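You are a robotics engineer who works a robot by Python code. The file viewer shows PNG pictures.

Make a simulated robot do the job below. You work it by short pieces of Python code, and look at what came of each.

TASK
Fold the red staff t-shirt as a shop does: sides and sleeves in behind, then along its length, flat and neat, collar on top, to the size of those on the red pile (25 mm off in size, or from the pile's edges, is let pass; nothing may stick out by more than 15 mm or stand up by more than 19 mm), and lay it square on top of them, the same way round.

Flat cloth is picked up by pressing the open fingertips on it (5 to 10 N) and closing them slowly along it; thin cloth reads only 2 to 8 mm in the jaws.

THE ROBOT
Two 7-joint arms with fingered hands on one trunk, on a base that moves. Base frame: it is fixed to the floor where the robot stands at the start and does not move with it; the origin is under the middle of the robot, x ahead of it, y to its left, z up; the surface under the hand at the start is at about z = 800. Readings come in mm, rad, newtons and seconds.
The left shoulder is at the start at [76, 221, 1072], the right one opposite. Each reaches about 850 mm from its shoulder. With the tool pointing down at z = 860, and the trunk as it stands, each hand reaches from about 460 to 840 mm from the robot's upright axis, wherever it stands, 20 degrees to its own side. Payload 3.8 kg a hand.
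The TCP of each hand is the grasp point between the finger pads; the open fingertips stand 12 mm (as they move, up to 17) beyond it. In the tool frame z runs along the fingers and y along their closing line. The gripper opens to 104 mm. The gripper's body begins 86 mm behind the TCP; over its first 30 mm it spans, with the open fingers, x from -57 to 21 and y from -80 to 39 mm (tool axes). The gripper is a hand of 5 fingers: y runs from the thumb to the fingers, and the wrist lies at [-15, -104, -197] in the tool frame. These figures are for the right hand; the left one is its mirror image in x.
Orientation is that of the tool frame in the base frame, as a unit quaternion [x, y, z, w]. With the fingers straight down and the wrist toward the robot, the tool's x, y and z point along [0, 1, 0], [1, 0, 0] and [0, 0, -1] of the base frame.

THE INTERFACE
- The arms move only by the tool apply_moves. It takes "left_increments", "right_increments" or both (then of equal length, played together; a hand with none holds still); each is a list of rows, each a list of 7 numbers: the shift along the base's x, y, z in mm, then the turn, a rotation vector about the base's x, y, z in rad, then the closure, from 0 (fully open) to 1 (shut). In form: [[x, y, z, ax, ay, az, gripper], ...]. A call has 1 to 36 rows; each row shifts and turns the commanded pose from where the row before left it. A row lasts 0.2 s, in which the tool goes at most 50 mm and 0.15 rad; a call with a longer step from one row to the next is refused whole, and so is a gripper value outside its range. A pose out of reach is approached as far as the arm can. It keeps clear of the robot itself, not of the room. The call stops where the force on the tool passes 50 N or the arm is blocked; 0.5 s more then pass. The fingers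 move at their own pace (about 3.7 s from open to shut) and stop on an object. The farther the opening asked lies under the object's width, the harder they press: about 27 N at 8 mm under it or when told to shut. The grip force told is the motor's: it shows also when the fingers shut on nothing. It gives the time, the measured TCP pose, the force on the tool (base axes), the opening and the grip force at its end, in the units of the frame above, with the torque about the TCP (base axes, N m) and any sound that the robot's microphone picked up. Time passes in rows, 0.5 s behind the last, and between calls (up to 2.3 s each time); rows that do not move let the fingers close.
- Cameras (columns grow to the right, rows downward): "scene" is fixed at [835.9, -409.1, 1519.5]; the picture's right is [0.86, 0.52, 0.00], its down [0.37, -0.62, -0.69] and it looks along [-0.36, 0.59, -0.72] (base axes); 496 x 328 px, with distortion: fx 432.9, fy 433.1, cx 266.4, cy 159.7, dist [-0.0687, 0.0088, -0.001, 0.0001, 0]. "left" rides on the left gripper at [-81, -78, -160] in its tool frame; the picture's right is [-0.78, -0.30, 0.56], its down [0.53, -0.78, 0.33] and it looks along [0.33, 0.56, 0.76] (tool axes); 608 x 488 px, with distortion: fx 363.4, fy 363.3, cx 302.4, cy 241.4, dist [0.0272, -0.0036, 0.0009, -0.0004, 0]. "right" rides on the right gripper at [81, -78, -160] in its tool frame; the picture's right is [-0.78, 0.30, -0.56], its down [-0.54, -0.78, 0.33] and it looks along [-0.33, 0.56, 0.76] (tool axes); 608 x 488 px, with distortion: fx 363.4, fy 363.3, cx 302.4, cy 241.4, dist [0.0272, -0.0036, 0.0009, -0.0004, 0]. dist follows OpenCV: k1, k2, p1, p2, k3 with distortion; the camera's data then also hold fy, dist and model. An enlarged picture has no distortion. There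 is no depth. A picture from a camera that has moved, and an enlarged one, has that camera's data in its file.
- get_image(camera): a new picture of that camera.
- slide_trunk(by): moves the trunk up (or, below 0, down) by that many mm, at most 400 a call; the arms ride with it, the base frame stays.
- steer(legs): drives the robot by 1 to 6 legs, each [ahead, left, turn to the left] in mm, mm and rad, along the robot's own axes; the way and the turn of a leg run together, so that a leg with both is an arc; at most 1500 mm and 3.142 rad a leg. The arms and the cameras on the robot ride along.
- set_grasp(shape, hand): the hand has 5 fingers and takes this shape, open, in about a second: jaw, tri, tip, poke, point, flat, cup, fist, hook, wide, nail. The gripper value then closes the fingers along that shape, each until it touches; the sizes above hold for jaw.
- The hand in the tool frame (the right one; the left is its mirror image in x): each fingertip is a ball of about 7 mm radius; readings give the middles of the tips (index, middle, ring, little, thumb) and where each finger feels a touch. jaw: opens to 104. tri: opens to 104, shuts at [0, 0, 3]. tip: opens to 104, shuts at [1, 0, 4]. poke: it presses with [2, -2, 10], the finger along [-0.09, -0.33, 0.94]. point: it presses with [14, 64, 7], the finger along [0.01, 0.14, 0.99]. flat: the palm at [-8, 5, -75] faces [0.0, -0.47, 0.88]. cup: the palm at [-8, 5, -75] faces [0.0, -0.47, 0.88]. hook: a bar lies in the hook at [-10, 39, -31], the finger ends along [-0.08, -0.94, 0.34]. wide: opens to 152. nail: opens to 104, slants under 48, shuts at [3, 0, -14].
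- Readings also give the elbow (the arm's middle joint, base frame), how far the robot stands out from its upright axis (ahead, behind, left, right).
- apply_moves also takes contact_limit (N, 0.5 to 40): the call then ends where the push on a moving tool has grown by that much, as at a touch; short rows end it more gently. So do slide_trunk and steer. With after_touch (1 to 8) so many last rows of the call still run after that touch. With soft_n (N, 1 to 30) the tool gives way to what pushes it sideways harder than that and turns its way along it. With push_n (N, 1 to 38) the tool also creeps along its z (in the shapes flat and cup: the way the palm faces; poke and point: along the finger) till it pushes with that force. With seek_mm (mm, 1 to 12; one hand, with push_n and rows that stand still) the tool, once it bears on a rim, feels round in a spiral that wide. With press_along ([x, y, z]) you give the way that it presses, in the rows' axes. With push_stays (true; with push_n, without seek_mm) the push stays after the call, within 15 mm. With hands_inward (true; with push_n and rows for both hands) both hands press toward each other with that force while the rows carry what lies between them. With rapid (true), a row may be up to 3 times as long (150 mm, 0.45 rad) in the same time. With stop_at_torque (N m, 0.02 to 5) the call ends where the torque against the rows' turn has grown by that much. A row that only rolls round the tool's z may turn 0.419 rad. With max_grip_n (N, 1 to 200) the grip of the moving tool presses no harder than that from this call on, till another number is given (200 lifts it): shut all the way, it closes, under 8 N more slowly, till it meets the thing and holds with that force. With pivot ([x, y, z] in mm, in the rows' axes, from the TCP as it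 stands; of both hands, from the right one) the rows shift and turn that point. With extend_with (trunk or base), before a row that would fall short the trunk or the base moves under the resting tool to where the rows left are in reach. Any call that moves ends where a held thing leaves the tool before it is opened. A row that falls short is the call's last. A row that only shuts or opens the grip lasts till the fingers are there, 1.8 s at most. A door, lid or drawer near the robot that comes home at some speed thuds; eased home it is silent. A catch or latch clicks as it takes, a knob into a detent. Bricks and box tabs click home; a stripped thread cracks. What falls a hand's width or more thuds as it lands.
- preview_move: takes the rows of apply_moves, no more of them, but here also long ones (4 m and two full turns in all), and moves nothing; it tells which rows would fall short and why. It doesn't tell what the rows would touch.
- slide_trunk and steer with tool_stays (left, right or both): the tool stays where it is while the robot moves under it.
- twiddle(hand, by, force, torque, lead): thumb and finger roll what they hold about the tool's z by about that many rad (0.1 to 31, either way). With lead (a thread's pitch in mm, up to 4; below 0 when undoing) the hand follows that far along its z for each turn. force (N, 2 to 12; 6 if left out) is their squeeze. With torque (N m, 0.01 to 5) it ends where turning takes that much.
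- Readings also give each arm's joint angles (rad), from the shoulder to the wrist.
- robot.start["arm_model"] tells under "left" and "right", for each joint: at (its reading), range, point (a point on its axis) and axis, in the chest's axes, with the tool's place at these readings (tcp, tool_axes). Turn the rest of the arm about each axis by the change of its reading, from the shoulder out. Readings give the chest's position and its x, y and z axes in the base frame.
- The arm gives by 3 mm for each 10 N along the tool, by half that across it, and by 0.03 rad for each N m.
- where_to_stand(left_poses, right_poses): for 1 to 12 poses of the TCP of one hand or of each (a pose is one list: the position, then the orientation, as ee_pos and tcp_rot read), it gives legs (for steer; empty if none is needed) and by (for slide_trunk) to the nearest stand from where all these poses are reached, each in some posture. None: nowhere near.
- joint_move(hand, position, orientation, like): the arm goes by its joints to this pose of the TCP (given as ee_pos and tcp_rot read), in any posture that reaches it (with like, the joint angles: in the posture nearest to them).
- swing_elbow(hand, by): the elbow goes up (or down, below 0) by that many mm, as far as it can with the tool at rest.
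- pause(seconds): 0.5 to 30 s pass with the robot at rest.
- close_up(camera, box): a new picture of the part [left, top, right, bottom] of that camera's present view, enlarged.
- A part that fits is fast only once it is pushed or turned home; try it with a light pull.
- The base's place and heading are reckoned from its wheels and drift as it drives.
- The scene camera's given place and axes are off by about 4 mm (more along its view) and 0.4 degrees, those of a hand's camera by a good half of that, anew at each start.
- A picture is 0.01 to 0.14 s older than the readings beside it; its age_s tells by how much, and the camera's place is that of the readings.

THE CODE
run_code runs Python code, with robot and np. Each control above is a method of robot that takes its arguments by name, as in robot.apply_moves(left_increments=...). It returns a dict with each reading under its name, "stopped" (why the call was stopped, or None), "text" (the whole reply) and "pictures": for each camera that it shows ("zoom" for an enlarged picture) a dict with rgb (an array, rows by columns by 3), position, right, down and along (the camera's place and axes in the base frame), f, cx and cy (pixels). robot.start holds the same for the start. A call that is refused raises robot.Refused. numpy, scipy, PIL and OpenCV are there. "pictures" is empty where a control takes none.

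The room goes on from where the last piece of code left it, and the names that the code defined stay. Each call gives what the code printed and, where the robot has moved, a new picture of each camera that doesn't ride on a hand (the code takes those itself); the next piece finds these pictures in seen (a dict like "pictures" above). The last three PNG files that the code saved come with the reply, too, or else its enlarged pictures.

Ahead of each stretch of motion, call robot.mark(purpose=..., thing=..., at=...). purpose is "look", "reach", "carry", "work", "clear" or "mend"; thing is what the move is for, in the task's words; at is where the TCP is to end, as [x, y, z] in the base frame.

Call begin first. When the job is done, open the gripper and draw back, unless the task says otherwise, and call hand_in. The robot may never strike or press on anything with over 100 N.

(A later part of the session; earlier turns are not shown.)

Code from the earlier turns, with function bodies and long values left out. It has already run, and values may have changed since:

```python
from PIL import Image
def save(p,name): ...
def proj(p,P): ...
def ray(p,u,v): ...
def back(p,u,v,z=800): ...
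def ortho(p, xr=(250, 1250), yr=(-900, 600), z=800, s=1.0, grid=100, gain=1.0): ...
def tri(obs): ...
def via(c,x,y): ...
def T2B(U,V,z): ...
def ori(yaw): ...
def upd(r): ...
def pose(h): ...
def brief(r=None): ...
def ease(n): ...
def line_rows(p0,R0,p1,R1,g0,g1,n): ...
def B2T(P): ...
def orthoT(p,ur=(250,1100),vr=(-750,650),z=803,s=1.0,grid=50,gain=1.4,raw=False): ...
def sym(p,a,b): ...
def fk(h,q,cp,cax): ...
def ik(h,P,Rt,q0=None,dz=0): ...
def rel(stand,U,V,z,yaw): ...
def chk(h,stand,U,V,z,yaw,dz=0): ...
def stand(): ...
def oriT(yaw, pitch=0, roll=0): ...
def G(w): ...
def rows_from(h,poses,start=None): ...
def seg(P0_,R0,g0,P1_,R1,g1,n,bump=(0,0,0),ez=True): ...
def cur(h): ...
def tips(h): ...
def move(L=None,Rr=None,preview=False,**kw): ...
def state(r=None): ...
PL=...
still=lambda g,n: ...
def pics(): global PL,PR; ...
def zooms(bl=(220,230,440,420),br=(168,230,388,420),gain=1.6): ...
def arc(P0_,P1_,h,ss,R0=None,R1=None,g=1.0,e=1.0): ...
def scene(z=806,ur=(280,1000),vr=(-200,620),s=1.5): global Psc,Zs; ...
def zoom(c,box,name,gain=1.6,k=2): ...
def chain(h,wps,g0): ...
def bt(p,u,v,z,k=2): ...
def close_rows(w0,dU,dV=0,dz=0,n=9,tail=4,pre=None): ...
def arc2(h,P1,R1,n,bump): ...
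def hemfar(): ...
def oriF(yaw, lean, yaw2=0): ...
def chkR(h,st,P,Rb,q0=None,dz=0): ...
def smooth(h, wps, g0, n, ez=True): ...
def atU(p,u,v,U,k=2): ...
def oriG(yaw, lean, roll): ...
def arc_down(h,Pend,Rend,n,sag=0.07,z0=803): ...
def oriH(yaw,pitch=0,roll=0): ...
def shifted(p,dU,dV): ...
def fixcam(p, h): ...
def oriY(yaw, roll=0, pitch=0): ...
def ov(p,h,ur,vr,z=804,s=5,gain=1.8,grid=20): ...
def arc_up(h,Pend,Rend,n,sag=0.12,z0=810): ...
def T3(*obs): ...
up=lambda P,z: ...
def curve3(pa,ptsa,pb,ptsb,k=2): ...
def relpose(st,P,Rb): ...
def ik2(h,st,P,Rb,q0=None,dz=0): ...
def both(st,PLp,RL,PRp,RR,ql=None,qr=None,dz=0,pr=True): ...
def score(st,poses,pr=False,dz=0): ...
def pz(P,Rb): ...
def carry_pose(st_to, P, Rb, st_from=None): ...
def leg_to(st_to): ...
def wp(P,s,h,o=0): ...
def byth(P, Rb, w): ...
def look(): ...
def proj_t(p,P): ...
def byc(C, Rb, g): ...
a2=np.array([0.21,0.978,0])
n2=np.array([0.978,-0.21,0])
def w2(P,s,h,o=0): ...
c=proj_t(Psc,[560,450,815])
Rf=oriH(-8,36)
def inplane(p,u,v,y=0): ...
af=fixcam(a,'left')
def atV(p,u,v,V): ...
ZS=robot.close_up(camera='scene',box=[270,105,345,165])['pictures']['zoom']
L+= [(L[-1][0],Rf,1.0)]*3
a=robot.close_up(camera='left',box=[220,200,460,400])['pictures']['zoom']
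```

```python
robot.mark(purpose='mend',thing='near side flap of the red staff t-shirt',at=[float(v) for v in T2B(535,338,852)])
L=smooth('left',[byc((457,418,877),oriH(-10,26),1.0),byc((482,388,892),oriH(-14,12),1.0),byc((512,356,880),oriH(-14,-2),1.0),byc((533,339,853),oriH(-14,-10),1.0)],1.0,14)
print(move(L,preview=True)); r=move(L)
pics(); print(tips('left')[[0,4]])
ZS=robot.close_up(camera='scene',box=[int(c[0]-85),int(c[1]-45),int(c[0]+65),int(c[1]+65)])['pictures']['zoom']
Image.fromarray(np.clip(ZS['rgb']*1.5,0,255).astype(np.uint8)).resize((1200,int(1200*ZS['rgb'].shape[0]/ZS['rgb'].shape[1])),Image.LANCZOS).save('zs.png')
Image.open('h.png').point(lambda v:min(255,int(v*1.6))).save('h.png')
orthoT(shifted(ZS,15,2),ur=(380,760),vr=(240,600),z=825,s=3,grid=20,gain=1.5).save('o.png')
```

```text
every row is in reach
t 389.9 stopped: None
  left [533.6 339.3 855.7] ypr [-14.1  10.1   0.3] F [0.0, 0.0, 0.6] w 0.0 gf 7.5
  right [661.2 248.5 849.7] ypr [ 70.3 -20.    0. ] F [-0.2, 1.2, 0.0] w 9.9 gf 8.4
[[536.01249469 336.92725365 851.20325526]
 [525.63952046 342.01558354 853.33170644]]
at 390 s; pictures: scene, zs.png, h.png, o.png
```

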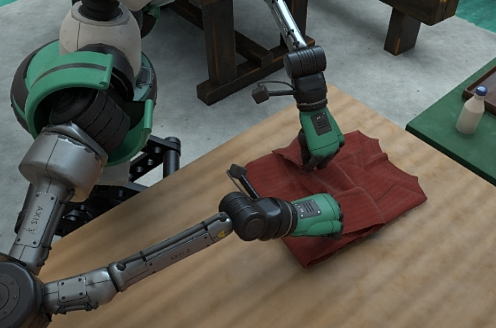

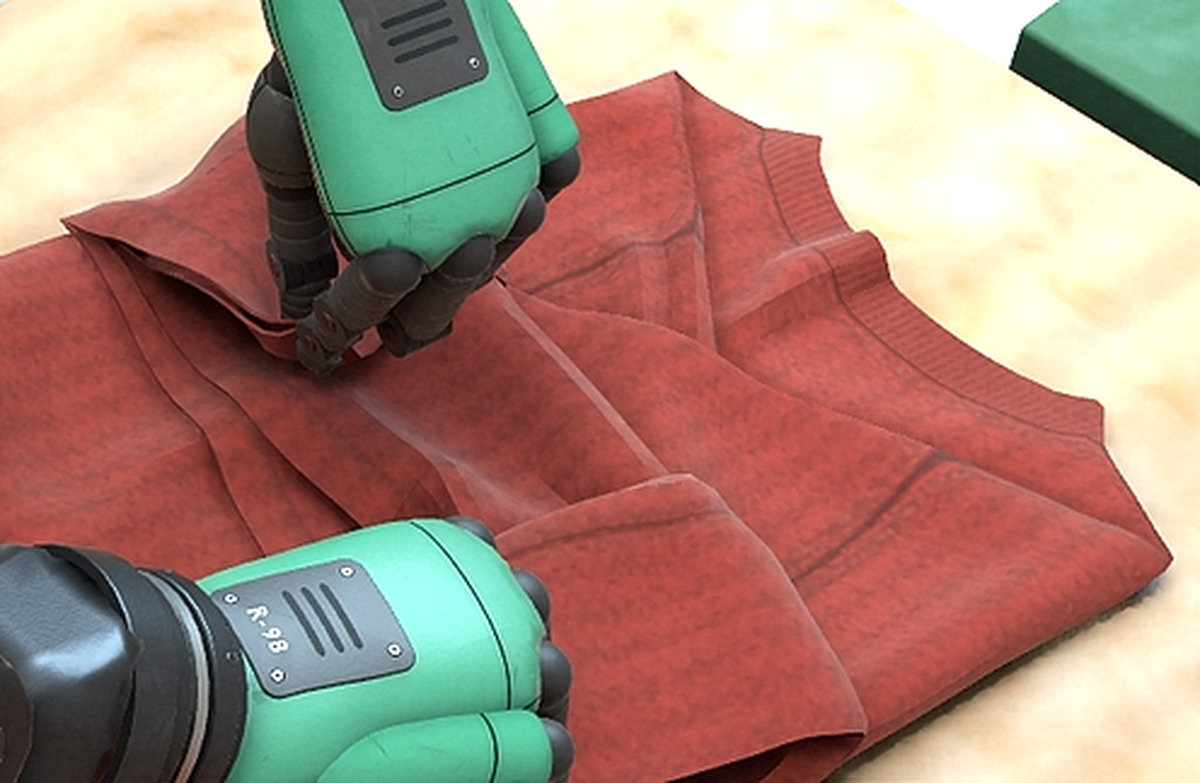

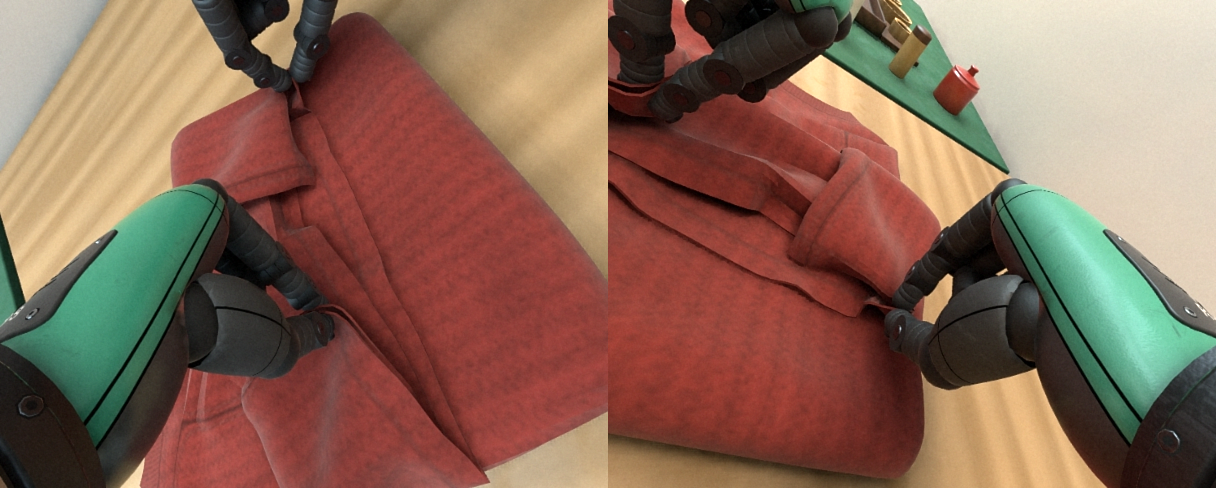

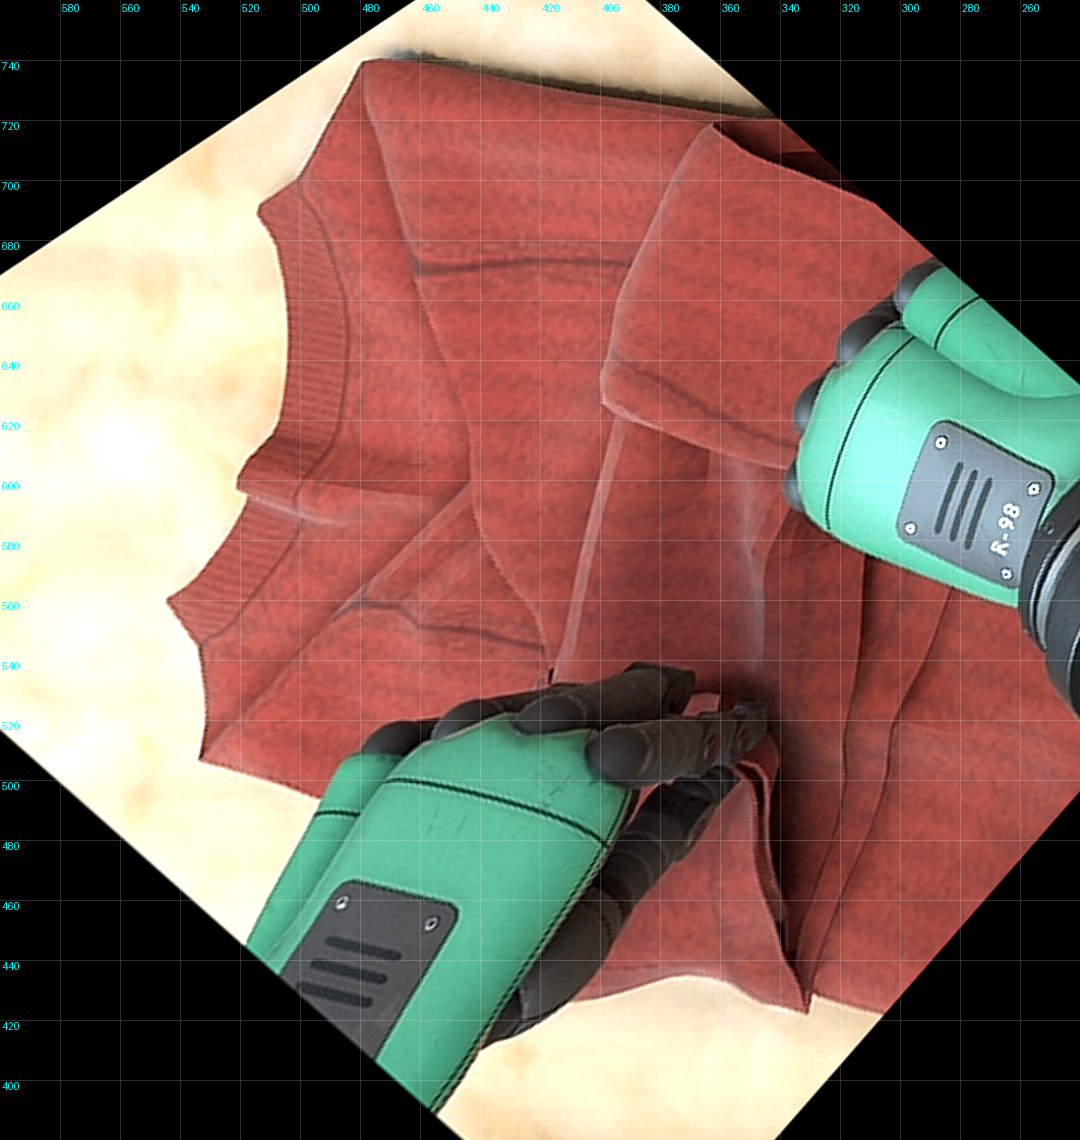

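```python
A=ov(PL,'left',(380,760),(160,460),z=826,s=3,gain=1.9); A.save('o.png')
a=robot.close_up(camera='left',box=[200,250,540,488])['pictures']['zoom']
Image.fromarray(np.clip(a['rgb']*1.9,0,255).astype(np.uint8)).resize((1216,972),Image.LANCZOS).save('z.png')
print(T3((fixcam(PL,'left'),490,483),(shifted(ZS,15,2),62/1200*496,219/783*324)))
for z in (820,825,830,835): print(bt(fixcam(PL,'left'),490,483,z,1), bt(shifted(ZS,15,2),62/1200*496,219/783*324,z,1))
```

```text
(array([432.6, 326.5, 836.4]), array([2.9, 2.9]))
[431.3 333.9 820. ] [419.3 334.9 820. ]
[432.2 332.4 825. ] [422.9 331.5 825. ]
[433.  330.9 830. ] [426.6 328.1 830. ]
[433.9 329.4 835. ] [430.3 324.7 835. ]
at 390 s; pictures: o.png, z.png
```

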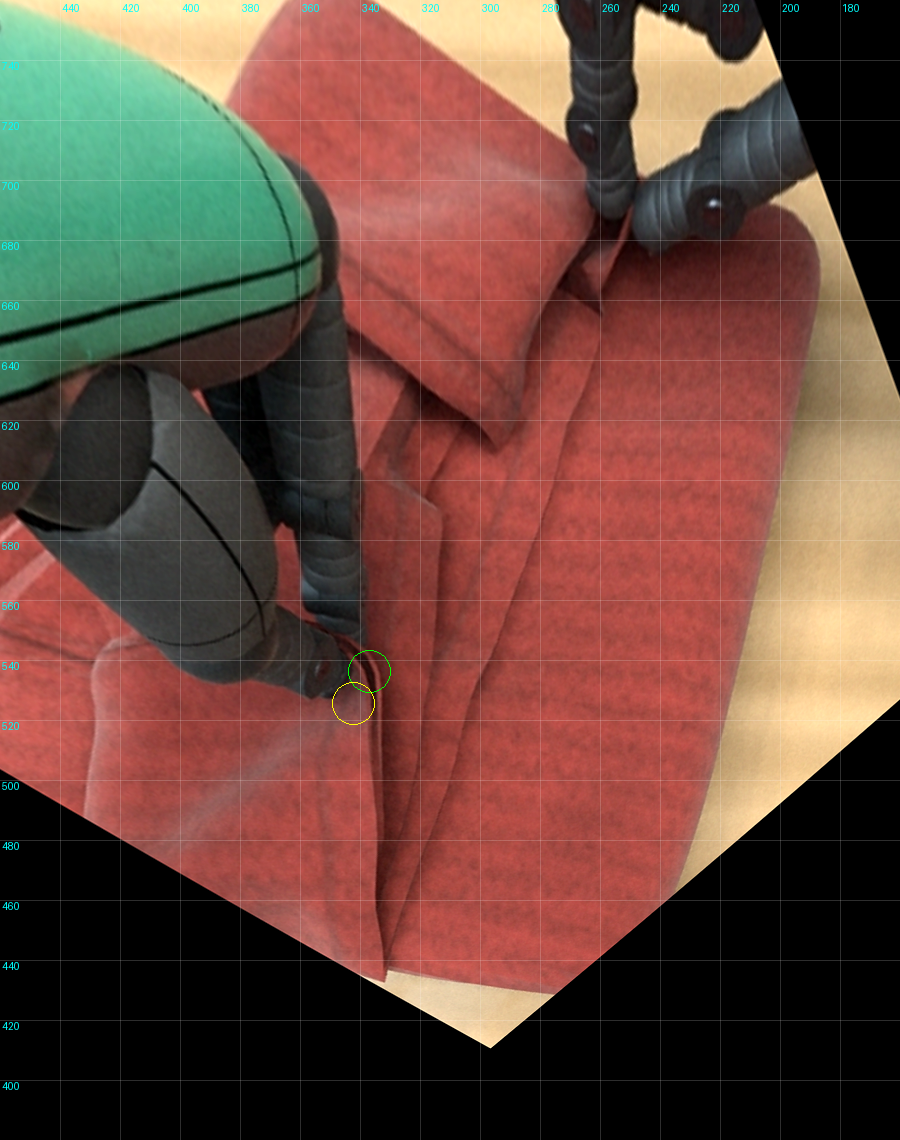

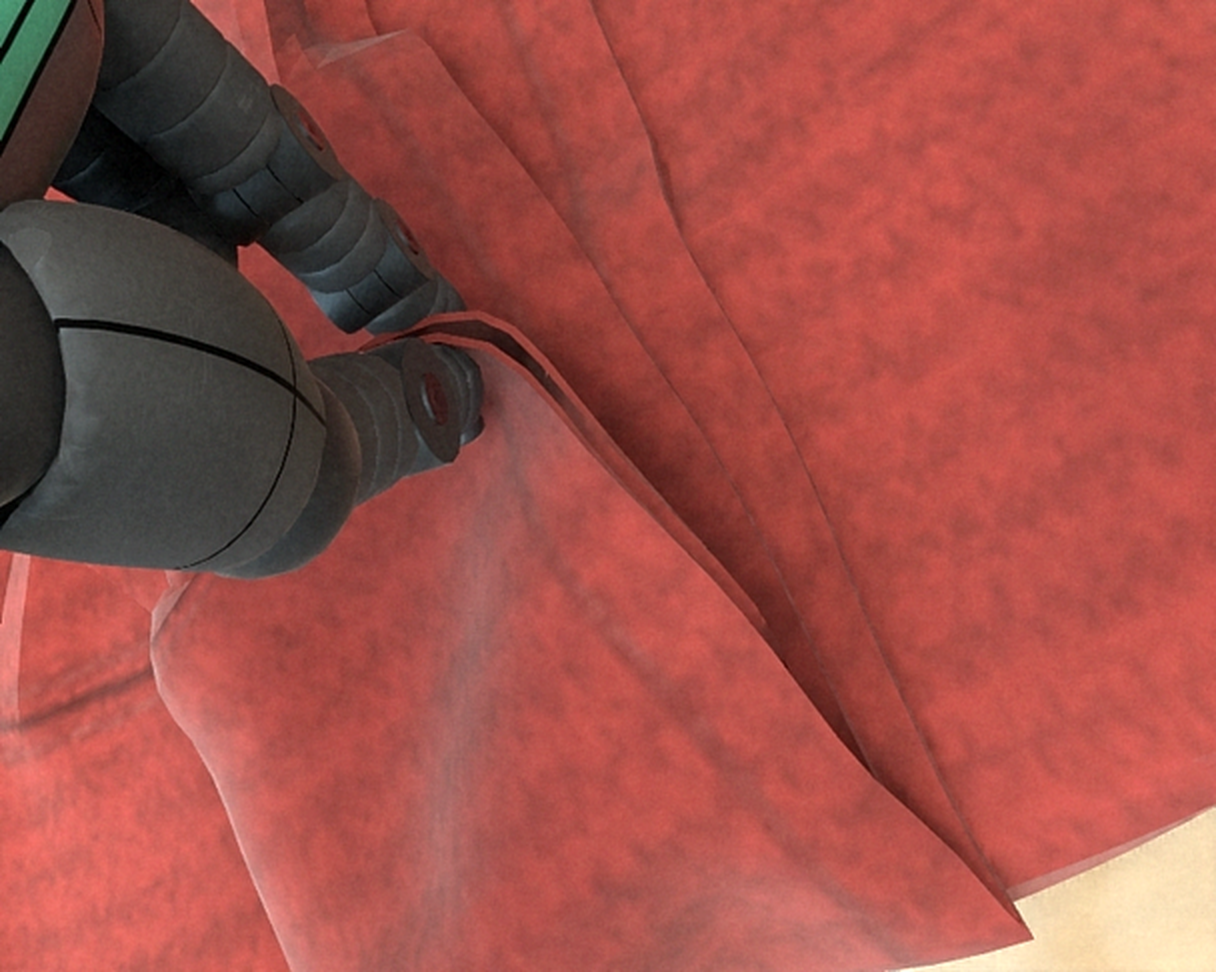

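```python
P,Rr=cur('left')
Rg=oriH(35,30)
L=chain('left',[(P+[8,-2,0],Rr,G(28),4)],1.0)
L+=smooth((L[-1][0],Rr),[(P+[8,-2,25],oriH(-12,-6),G(30)),(np.array([480,325,888.]),oriH(10,12),G(30)),byth((408,311,838),Rg,30)],G(28),13)
print(move(L,preview=True))
robot.mark(purpose='mend',thing='near hem corner of the red staff t-shirt',at=[float(v) for v in T2B(440,335,838)])
```

```text
every row is in reach
at 390 s; pictures: scene
```

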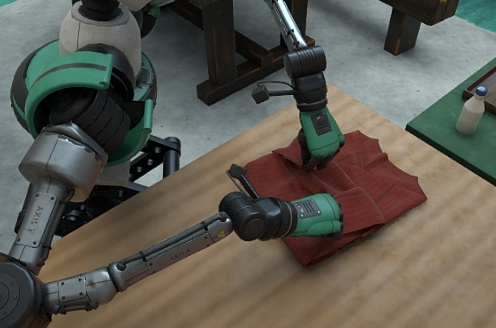

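```python
r=move(L)
pics(); print(tips('left')[[0,4]])
a=robot.close_up(camera='left',box=[220,180,460,380])['pictures']['zoom']
Image.fromarray(np.clip(a['rgb']*1.9,0,255).astype(np.uint8)).resize((1216,972),Image.LANCZOS).save('z.png')
ZS=robot.close_up(camera='scene',box=[int(c[0]-85),int(c[1]-45),int(c[0]+65),int(c[1]+65)])['pictures']['zoom']
Image.fromarray(np.clip(ZS['rgb']*1.5,0,255).astype(np.uint8)).resize((1200,int(1200*ZS['rgb'].shape[0]/ZS['rgb'].shape[1])),Image.LANCZOS).save('zs.png')
Image.open('h.png').point(lambda v:min(255,int(v*1.6))).save('h.png')
```

```text
t 394.0 stopped: None
  left [423.4 321.4 852.2] ypr [ 35.4 -30.5  -0.3] F [0.3, -0.1, 0.4] w 29.5 gf 0.1
  right [661.2 248.7 850. ] ypr [ 70.3 -20.    0. ] F [-0.1, 1.1, 0.1] w 9.9 gf 7.9
[[441.14902531 333.51271032 859.41674215]
 [408.74650391 310.76807224 837.96078621]]
at 394 s; pictures: scene, z.png, zs.png, h.png
```

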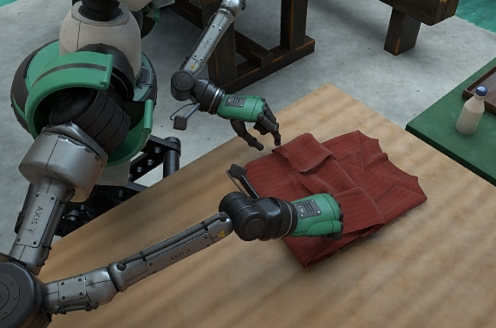

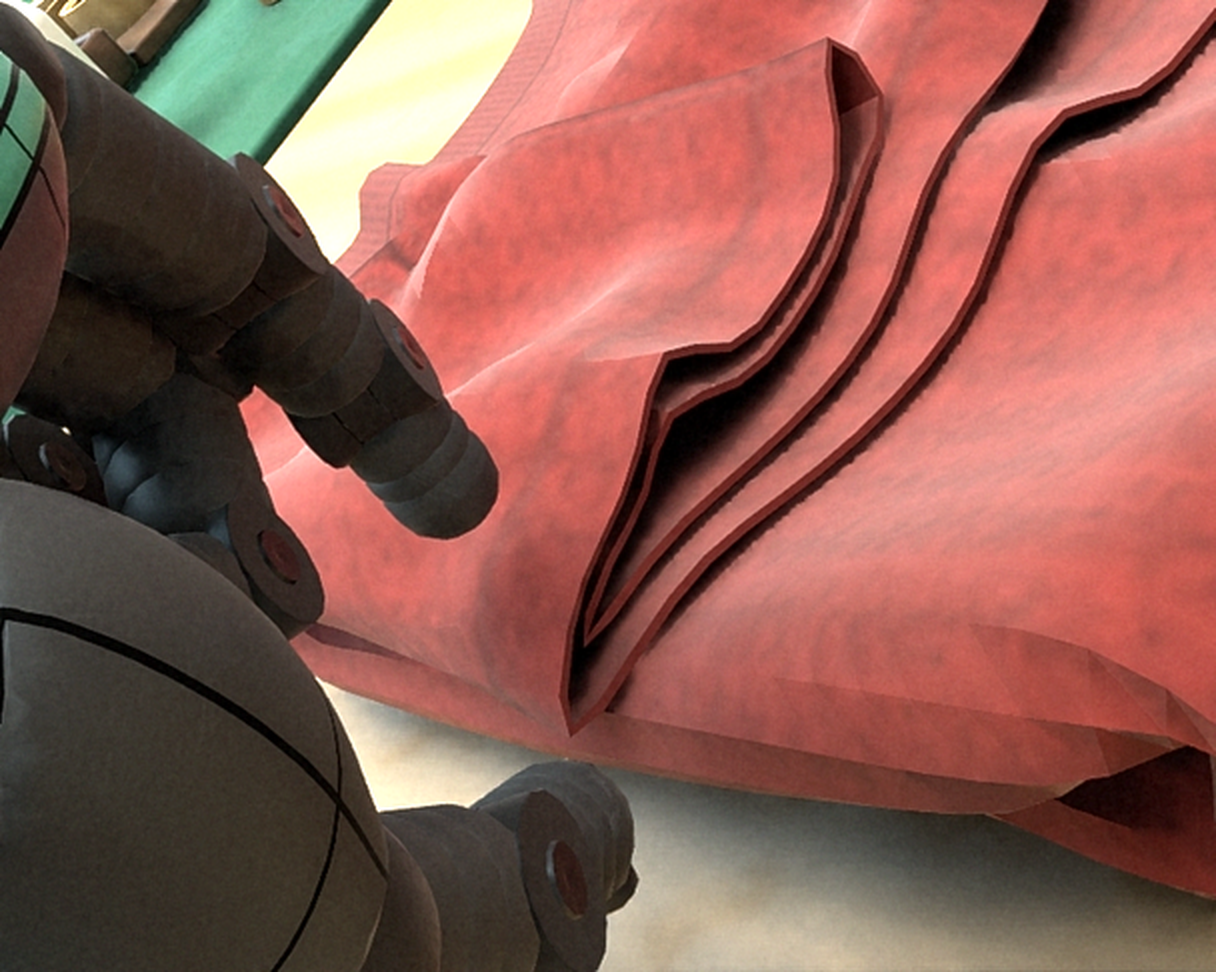

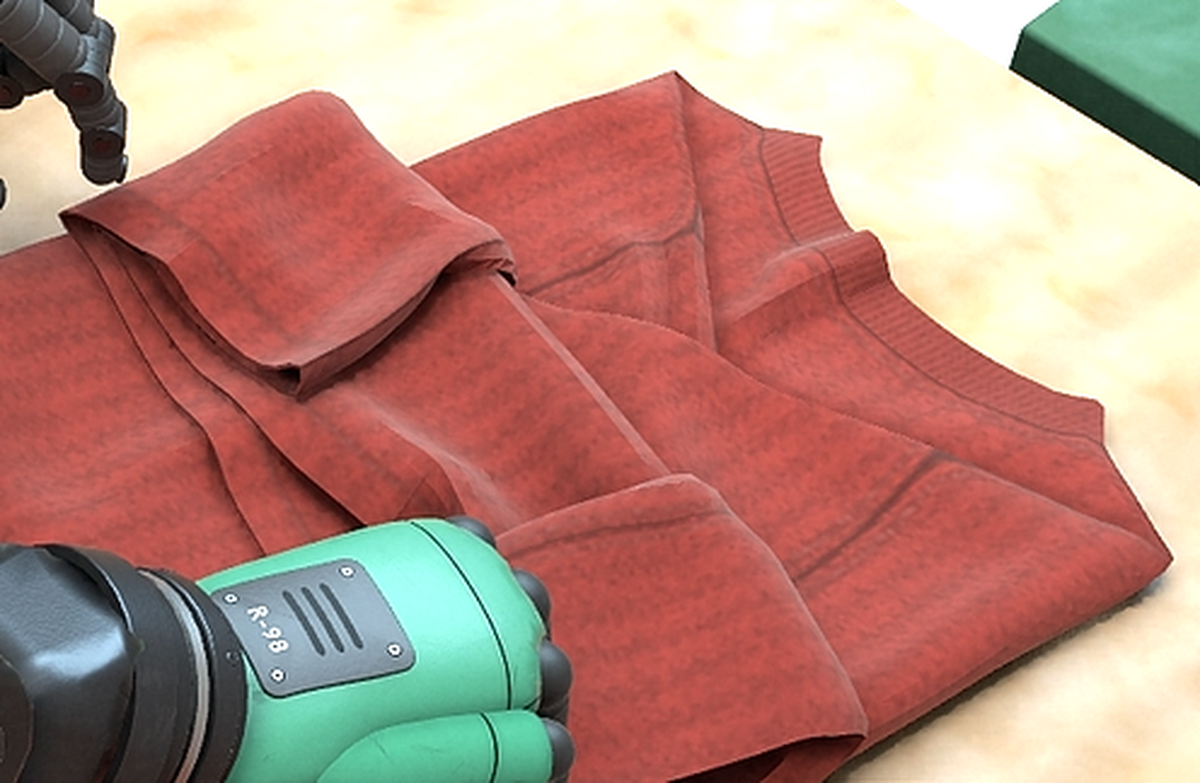

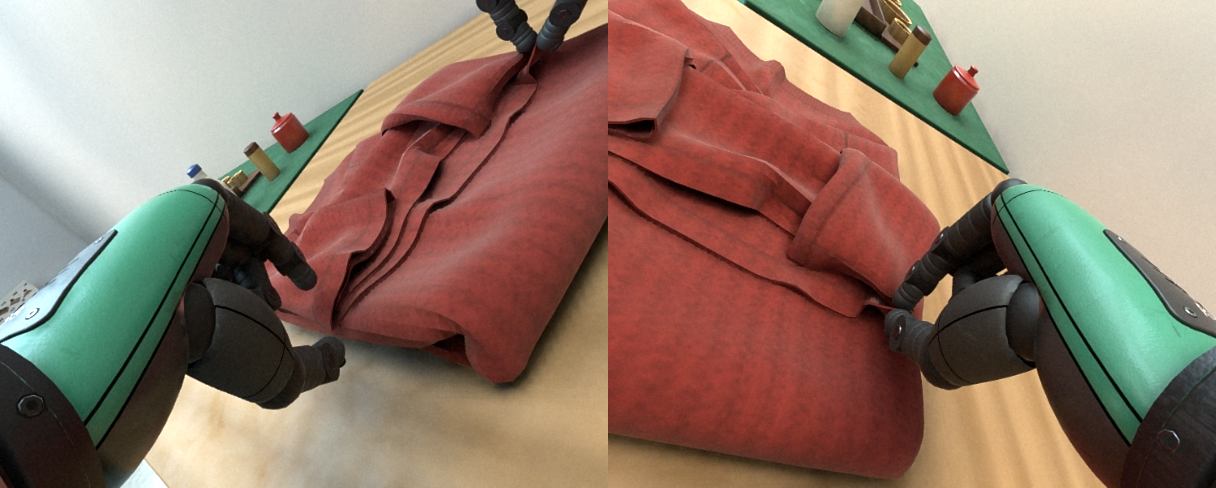

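```python
af=fixcam(a,'left')
def raycross(p,u,v,P0,dv):
    o,dd=ray(p,u,v); o=B2T(o); dd=B2T(dd); dv=np.array(dv,float)/np.linalg.norm(dv)
    A=np.array([dd,-dv]).T; t=np.linalg.lstsq(A,np.array(P0)-o,rcond=None)[0]
    return np.round(o+t[0]*dd,1),np.round(np.array(P0)+t[1]*dv,1)
print(raycross(af,571/2,735/2,(433,330.9,830),(0.18,-0.3,1)))
for nm,u,v in [('apex',571,735),('inner apex',586,645),('lower edge',612,712),('lower edge2',800,722),('bottom',600,768)]:
    print(nm,[bt(af,u,v,z) for z in (805,815,820,825,830)])
print(proj_t(af,tips('left')[4])*2,proj_t(af,tips('left')[0])*2, B2T(a['position']))
```

```text
(array([430.1, 333.7, 828.4]), array([432.5, 331.7, 827.4]))
apex [array([445.7, 365. , 805. ]), array([439. , 351.7, 815. ]), array([435.7, 345. , 820. ]), array([432.3, 338.3, 825. ]), array([429. , 331.6, 830. ])]
inner apex [array([461.7, 372.1, 805. ]), array([453.9, 358.2, 815. ]), array([450. , 351.3, 820. ]), array([446.1, 344.3, 825. ]), array([442.2, 337.4, 830. ])]
lower edge [array([449.8, 359.1, 805. ]), array([442.9, 346.1, 815. ]), array([439.4, 339.6, 820. ]), array([435.9, 333.1, 825. ]), array([432.4, 326.6, 830. ])]
lower edge2 [array([449.2, 324.3, 805. ]), array([442.3, 313.7, 815. ]), array([438.8, 308.4, 820. ]), array([435.4, 303.1, 825. ]), array([431.9, 297.8, 830. ])]
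bottom [array([440.6, 355.8, 805. ]), array([434.3, 343. , 815. ]), array([431.1, 336.7, 820. ]), array([428. , 330.3, 825. ]), array([424.8, 323.9, 830. ])]
[574. 860.] [452. 496.] [348.42166376 170.2844509  950.5       ]
at 394 s; pictures: none, as the robot has not moved
```

```python
L=smooth('left',[byth((414,320,820),Rg,32),byth((424,331,815.5),oriH(35,33),32),byth((429,336,818),oriH(35,33),30),byth((431,337,825),Rg,26)],G(30),10)
print(move(L,preview=True)); r=move(L)
pics(); print(tips('left')[[0,4]])
a=robot.close_up(camera='left',box=[240,220,440,390])['pictures']['zoom']
Image.fromarray(np.clip(a['rgb']*1.9,0,255).astype(np.uint8)).resize((1216,972),Image.LANCZOS).save('z.png')
ZS=robot.close_up(camera='scene',box=[245,120,320,180])['pictures']['zoom']
Image.fromarray(np.clip(ZS['rgb']*1.5,0,255).astype(np.uint8)).resize((1200,int(1200*ZS['rgb'].shape[0]/ZS['rgb'].shape[1])),Image.LANCZOS).save('zs.png')
```

```text
every row is in reach
t 396.4 stopped: None
  left [444.1 345.7 837.2] ypr [ 34.7 -29.8   0.4] F [0.2, -0.1, 0.3] w 16.9 gf 1.6
  right [661.1 248.5 849.7] ypr [ 70.3 -20.    0. ] F [0.2, 0.8, 0.2] w 9.9 gf 7.8
[[454.91334965 352.49668525 841.36633354]
 [436.27963207 338.84407131 829.16917395]]
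at 396 s; pictures: scene, h.png, z.png, zs.png
```

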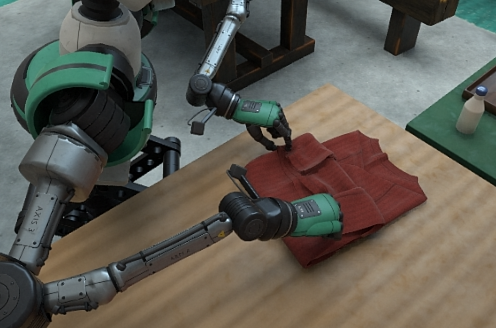

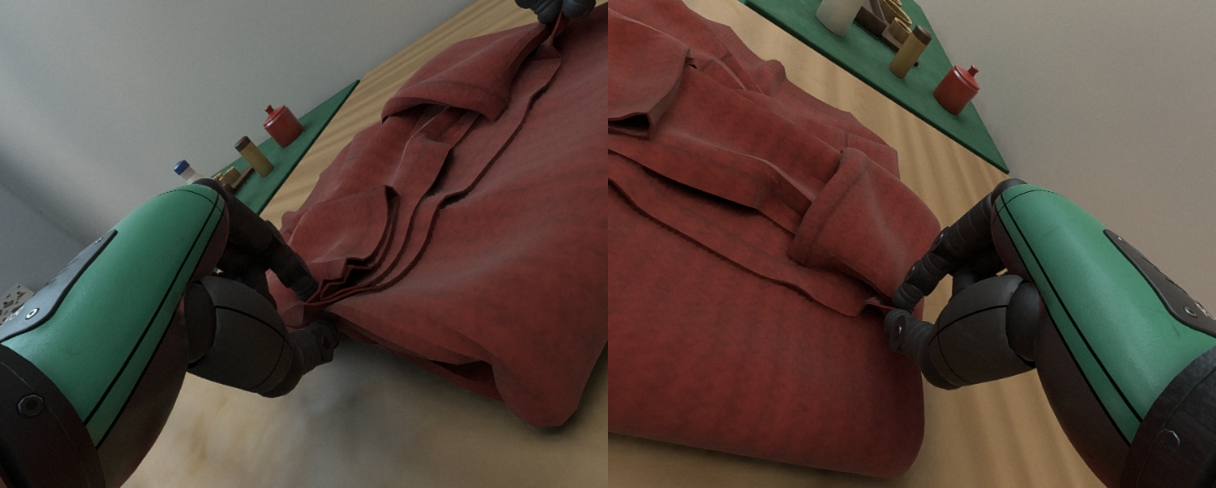

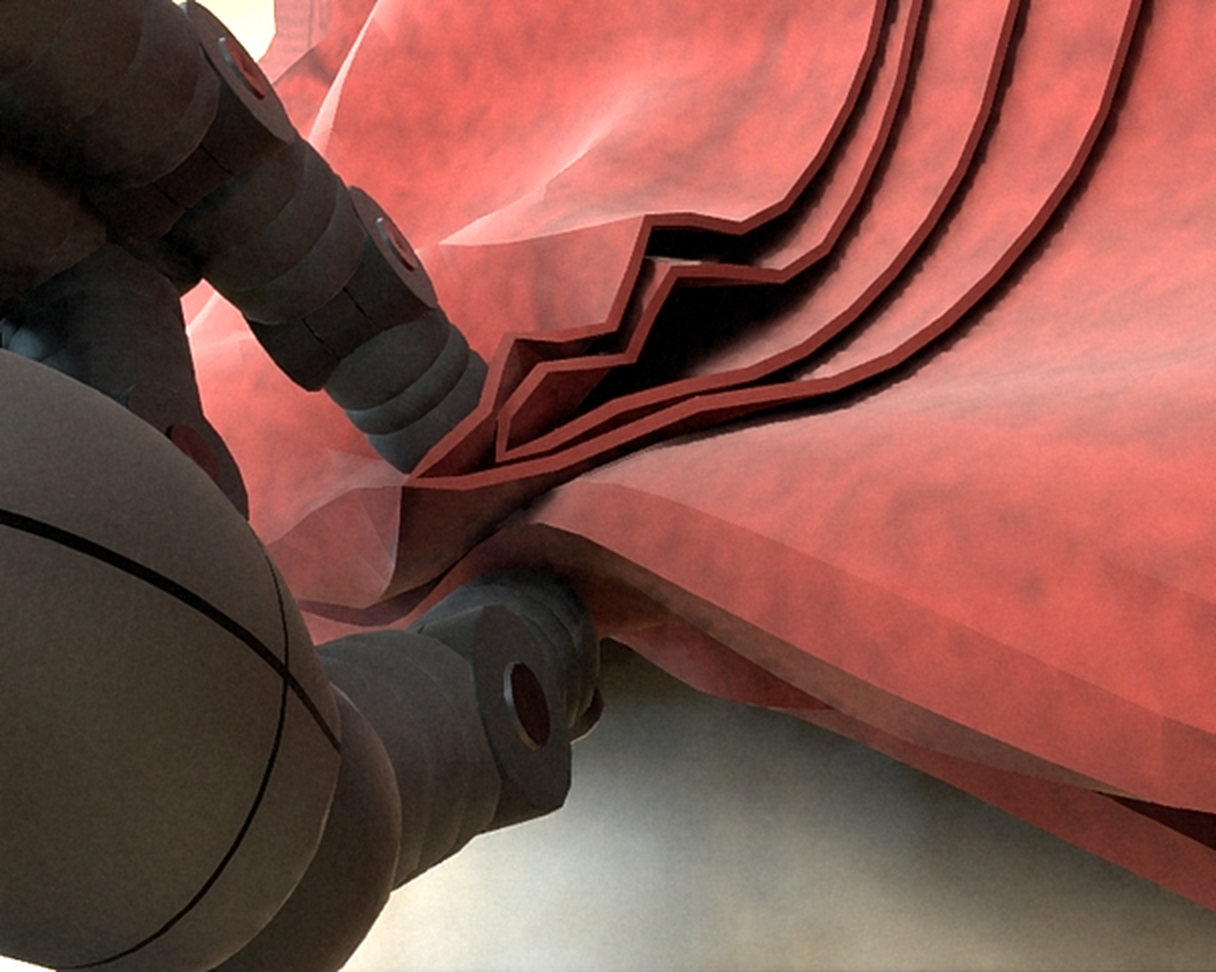

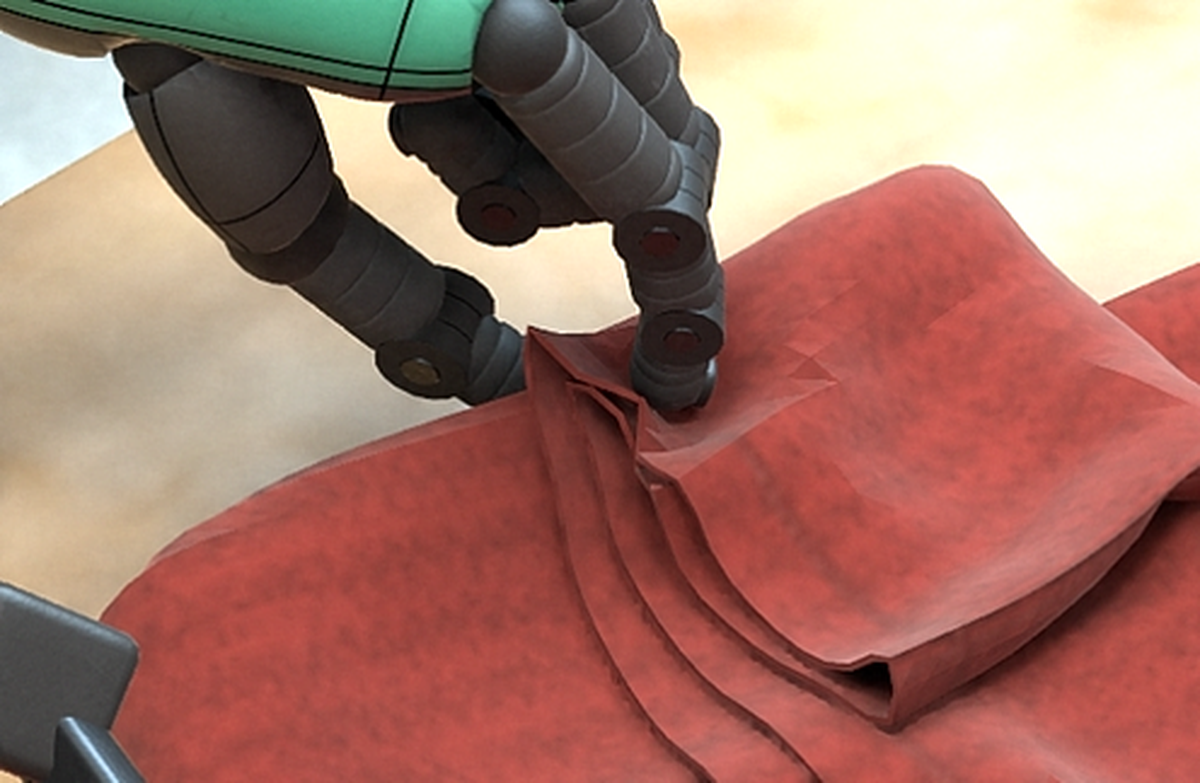

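```python
af=fixcam(a,'left'); Zs_=shifted(ZS,15,2); ks=496/1200
I_,T_=tips('left')[[0,4]]
print('idx in scene',proj_t(Zs_,I_)/ks,'thumb',proj_t(Zs_,T_)/ks, 'left cam',proj_t(af,I_)*2,proj_t(af,T_)*2)
for nm,l,s_ in [('apex',(408,480),(528,326)),('inner apex',(498,460),(568,382)),('lower edge',(560,490),(528,392)),('idx',(432,425),(675,378))]:
    X,e=T3((af,l[0]/2,l[1]/2),(Zs_,s_[0]*ks,s_[1]*ks)); print(nm,X,e,'n',round(X@n2,1),'s',round(X@a2,1))
print('I',I_@n2,I_@a2,'T',T_@n2,T_@a2)
```

```text
idx in scene [677.41935484 375.        ] thumb [541.93548387 406.4516129 ] left cam [444. 426.] [534. 672.]
apex [438.4 333.  853.7] [0.1 0.1] n 358.8 s 417.7
inner apex [446.7 334.8 845.6] [0.1 0.1] n 366.6 s 421.2
lower edge [444.2 327.6 844.6] [1. 1.] n 365.6 s 413.7
idx [454.7 352.6 841.7] [0.8 0.8] n 370.7 s 440.3
I 370.88095205824874 440.2735616016605 T 355.5242251931773 423.0082244813884
at 396 s; pictures: none, as the robot has not moved
```

```python
def ns(n_,s_,z): return n_*n2+s_*a2+np.array([0,0,z])
def byix(P,Rb,w):  # TCP pose that puts the index tip's middle at P
    return (np.array(P,float)-B2T(Rb.apply([0.5,(w/2+7),3.5])),Rb,G(w))
Ix=ns(369.5,438.5,833)
L=chain('left',[(*byix(ns(370,439,837),oriH(35,26),22),2),(*byix(Ix,oriH(35,18),22),2),(*byix(Ix,oriH(35,5),22),3)],G(22))
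print(move(L,preview=True)); r=move(L)
pics(); print([ (round(t@n2,1),round(t@a2,1),round(t[2],1)) for t in tips('left')[[0,4]]])
a=robot.close_up(camera='left',box=[240,220,440,390])['pictures']['zoom']
Image.fromarray(np.clip(a['rgb']*1.9,0,255).astype(np.uint8)).resize((1216,972),Image.LANCZOS).save('z.png')
ZS=robot.close_up(camera='scene',box=[245,120,320,180])['pictures']['zoom']
Image.fromarray(np.clip(ZS['rgb']*1.5,0,255).astype(np.uint8)).resize((1200,int(1200*ZS['rgb'].shape[0]/ZS['rgb'].shape[1])),Image.LANCZOS).save('zs.png')
```

```text
every row is in reach
t 398.3 stopped: None
  left [438.6 340.2 835. ] ypr [35.2 -4.7 -0.1] F [0.2, -0.3, 0.4] w 20.0 gf 0.0
  right [661.2 248.7 849.7] ypr [ 70.3 -20.    0. ] F [0.0, 1.0, 0.4] w 9.9 gf 7.7
[(np.float64(369.8), np.float64(438.1), np.float64(831.9)), (np.float64(344.9), np.float64(411.2), np.float64(830.7))]
at 398 s; pictures: scene, h.png, z.png, zs.png
```

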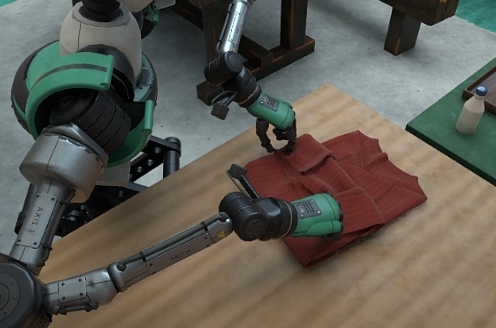

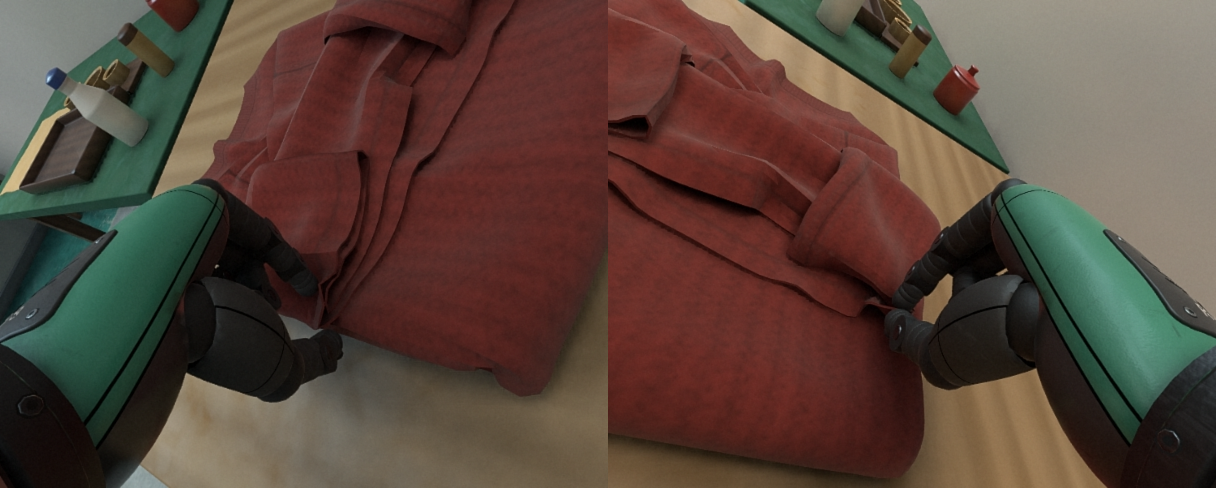

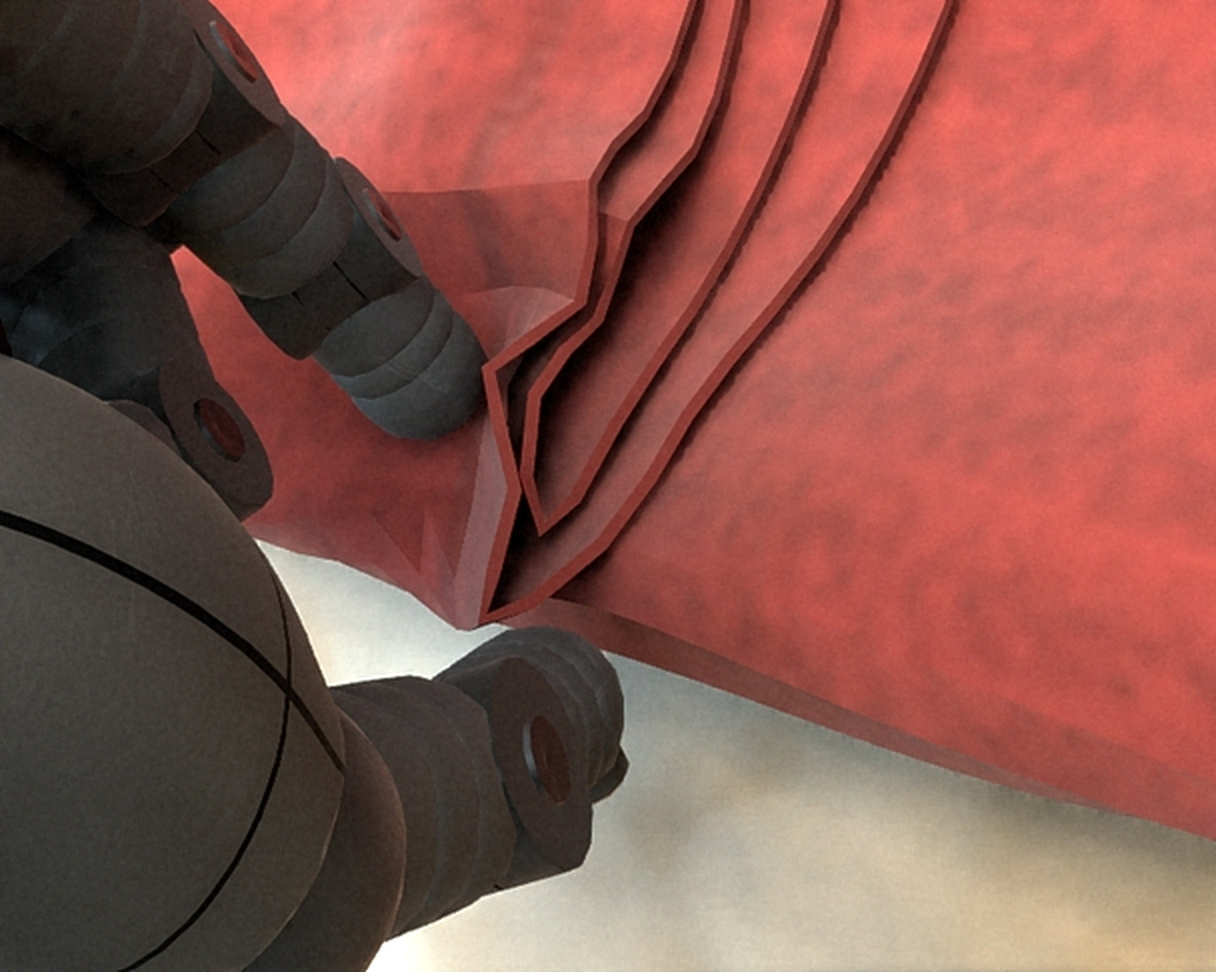

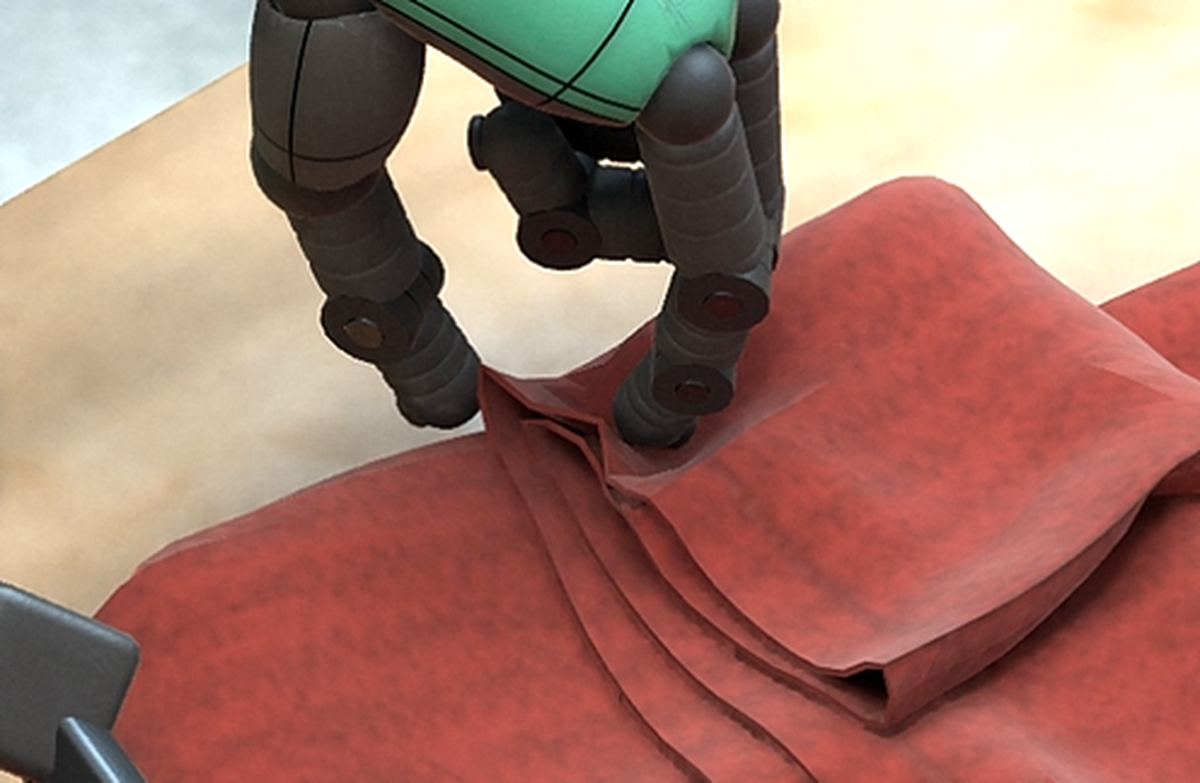

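```python
af=fixcam(a,'left'); Zs_=shifted(ZS,15,2)
I_,T_=tips('left')[[0,4]]
print('idx in scene',proj_t(Zs_,I_)/ks,'thumb',proj_t(Zs_,T_)/ks, 'left cam',proj_t(af,I_)*2,proj_t(af,T_)*2)
for nm,l,s_ in [('apex',(483,622),(481,364)),('inner apex',(541,533),(521,419)),('lower edge',(556,598),(486,433)),('flap kink',(484,368),(603,424)),('idx',(425,378),(652,410))]:
    X,e=T3((af,l[0]/2,l[1]/2),(Zs_,s_[0]*ks,s_[1]*ks)); print(nm,X,e,'n',round(X@n2,1),'s',round(X@a2,1))
```

```text
idx in scene [660.48387097 416.12903226] thumb [452.41935484 384.67741935] left cam [434. 394.] [548. 740.]
apex [430.9 329.9 842.2] [0.8 0.8] n 352.1 s 413.1
inner apex [440.3 330.8 835.5] [0.9 0.9] n 361.1 s 416.0
lower edge [435.4 328.5 831.6] [2.4 2.4] n 356.8 s 412.7
flap kink [453.7 337.4 840.3] [1.1 1.1] n 372.9 s 425.3
idx [453.8 348.5 835.6] [0.5 0.5] n 370.6 s 436.1
at 398 s; pictures: none, as the robot has not moved
```

```python
Rp=oriH(35,8)
C0=(I_+T_)/2; C1=ns(361,423.5,835.5)
L=[byc(C0+(C1-C0)*f,Rp,G(w)) for f,w in [(0.35,16),(0.7,12),(1,8),(1,4),(1,0),(1,0),(1,0),(1,0)]]
r=move(L,max_grip_n=8)
pics(); print([ (round(t@n2,1),round(t@a2,1),round(t[2],1)) for t in tips('left')[[0,4]]])
a=robot.close_up(camera='left',box=[240,220,440,390])['pictures']['zoom']
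Image.fromarray(np.clip(a['rgb']*1.9,0,255).astype(np.uint8)).resize((1216,972),Image.LANCZOS).save('z.png')
ZS=robot.close_up(camera='scene',box=[245,120,320,180])['pictures']['zoom']
Image.fromarray(np.clip(ZS['rgb']*1.5,0,255).astype(np.uint8)).resize((1200,int(1200*ZS['rgb'].shape[0]/ZS['rgb'].shape[1])),Image.LANCZOS).save('zs.png')
```

```text
t 400.4 stopped: None
  left [441.4 338.  838.3] ypr [35.1 -8.4 -0.1] F [0.0, -0.5, 0.5] w 5.9 gf 8.3
  right [661.1 248.6 849.7] ypr [ 70.3 -20.    0. ] F [-0.1, 0.8, 0.3] w 9.9 gf 8.5
[(np.float64(366.2), np.float64(428.9), np.float64(835.7)), (np.float64(356.4), np.float64(418.4), np.float64(834.9))]
at 402 s; pictures: scene, h.png, z.png, zs.png
```

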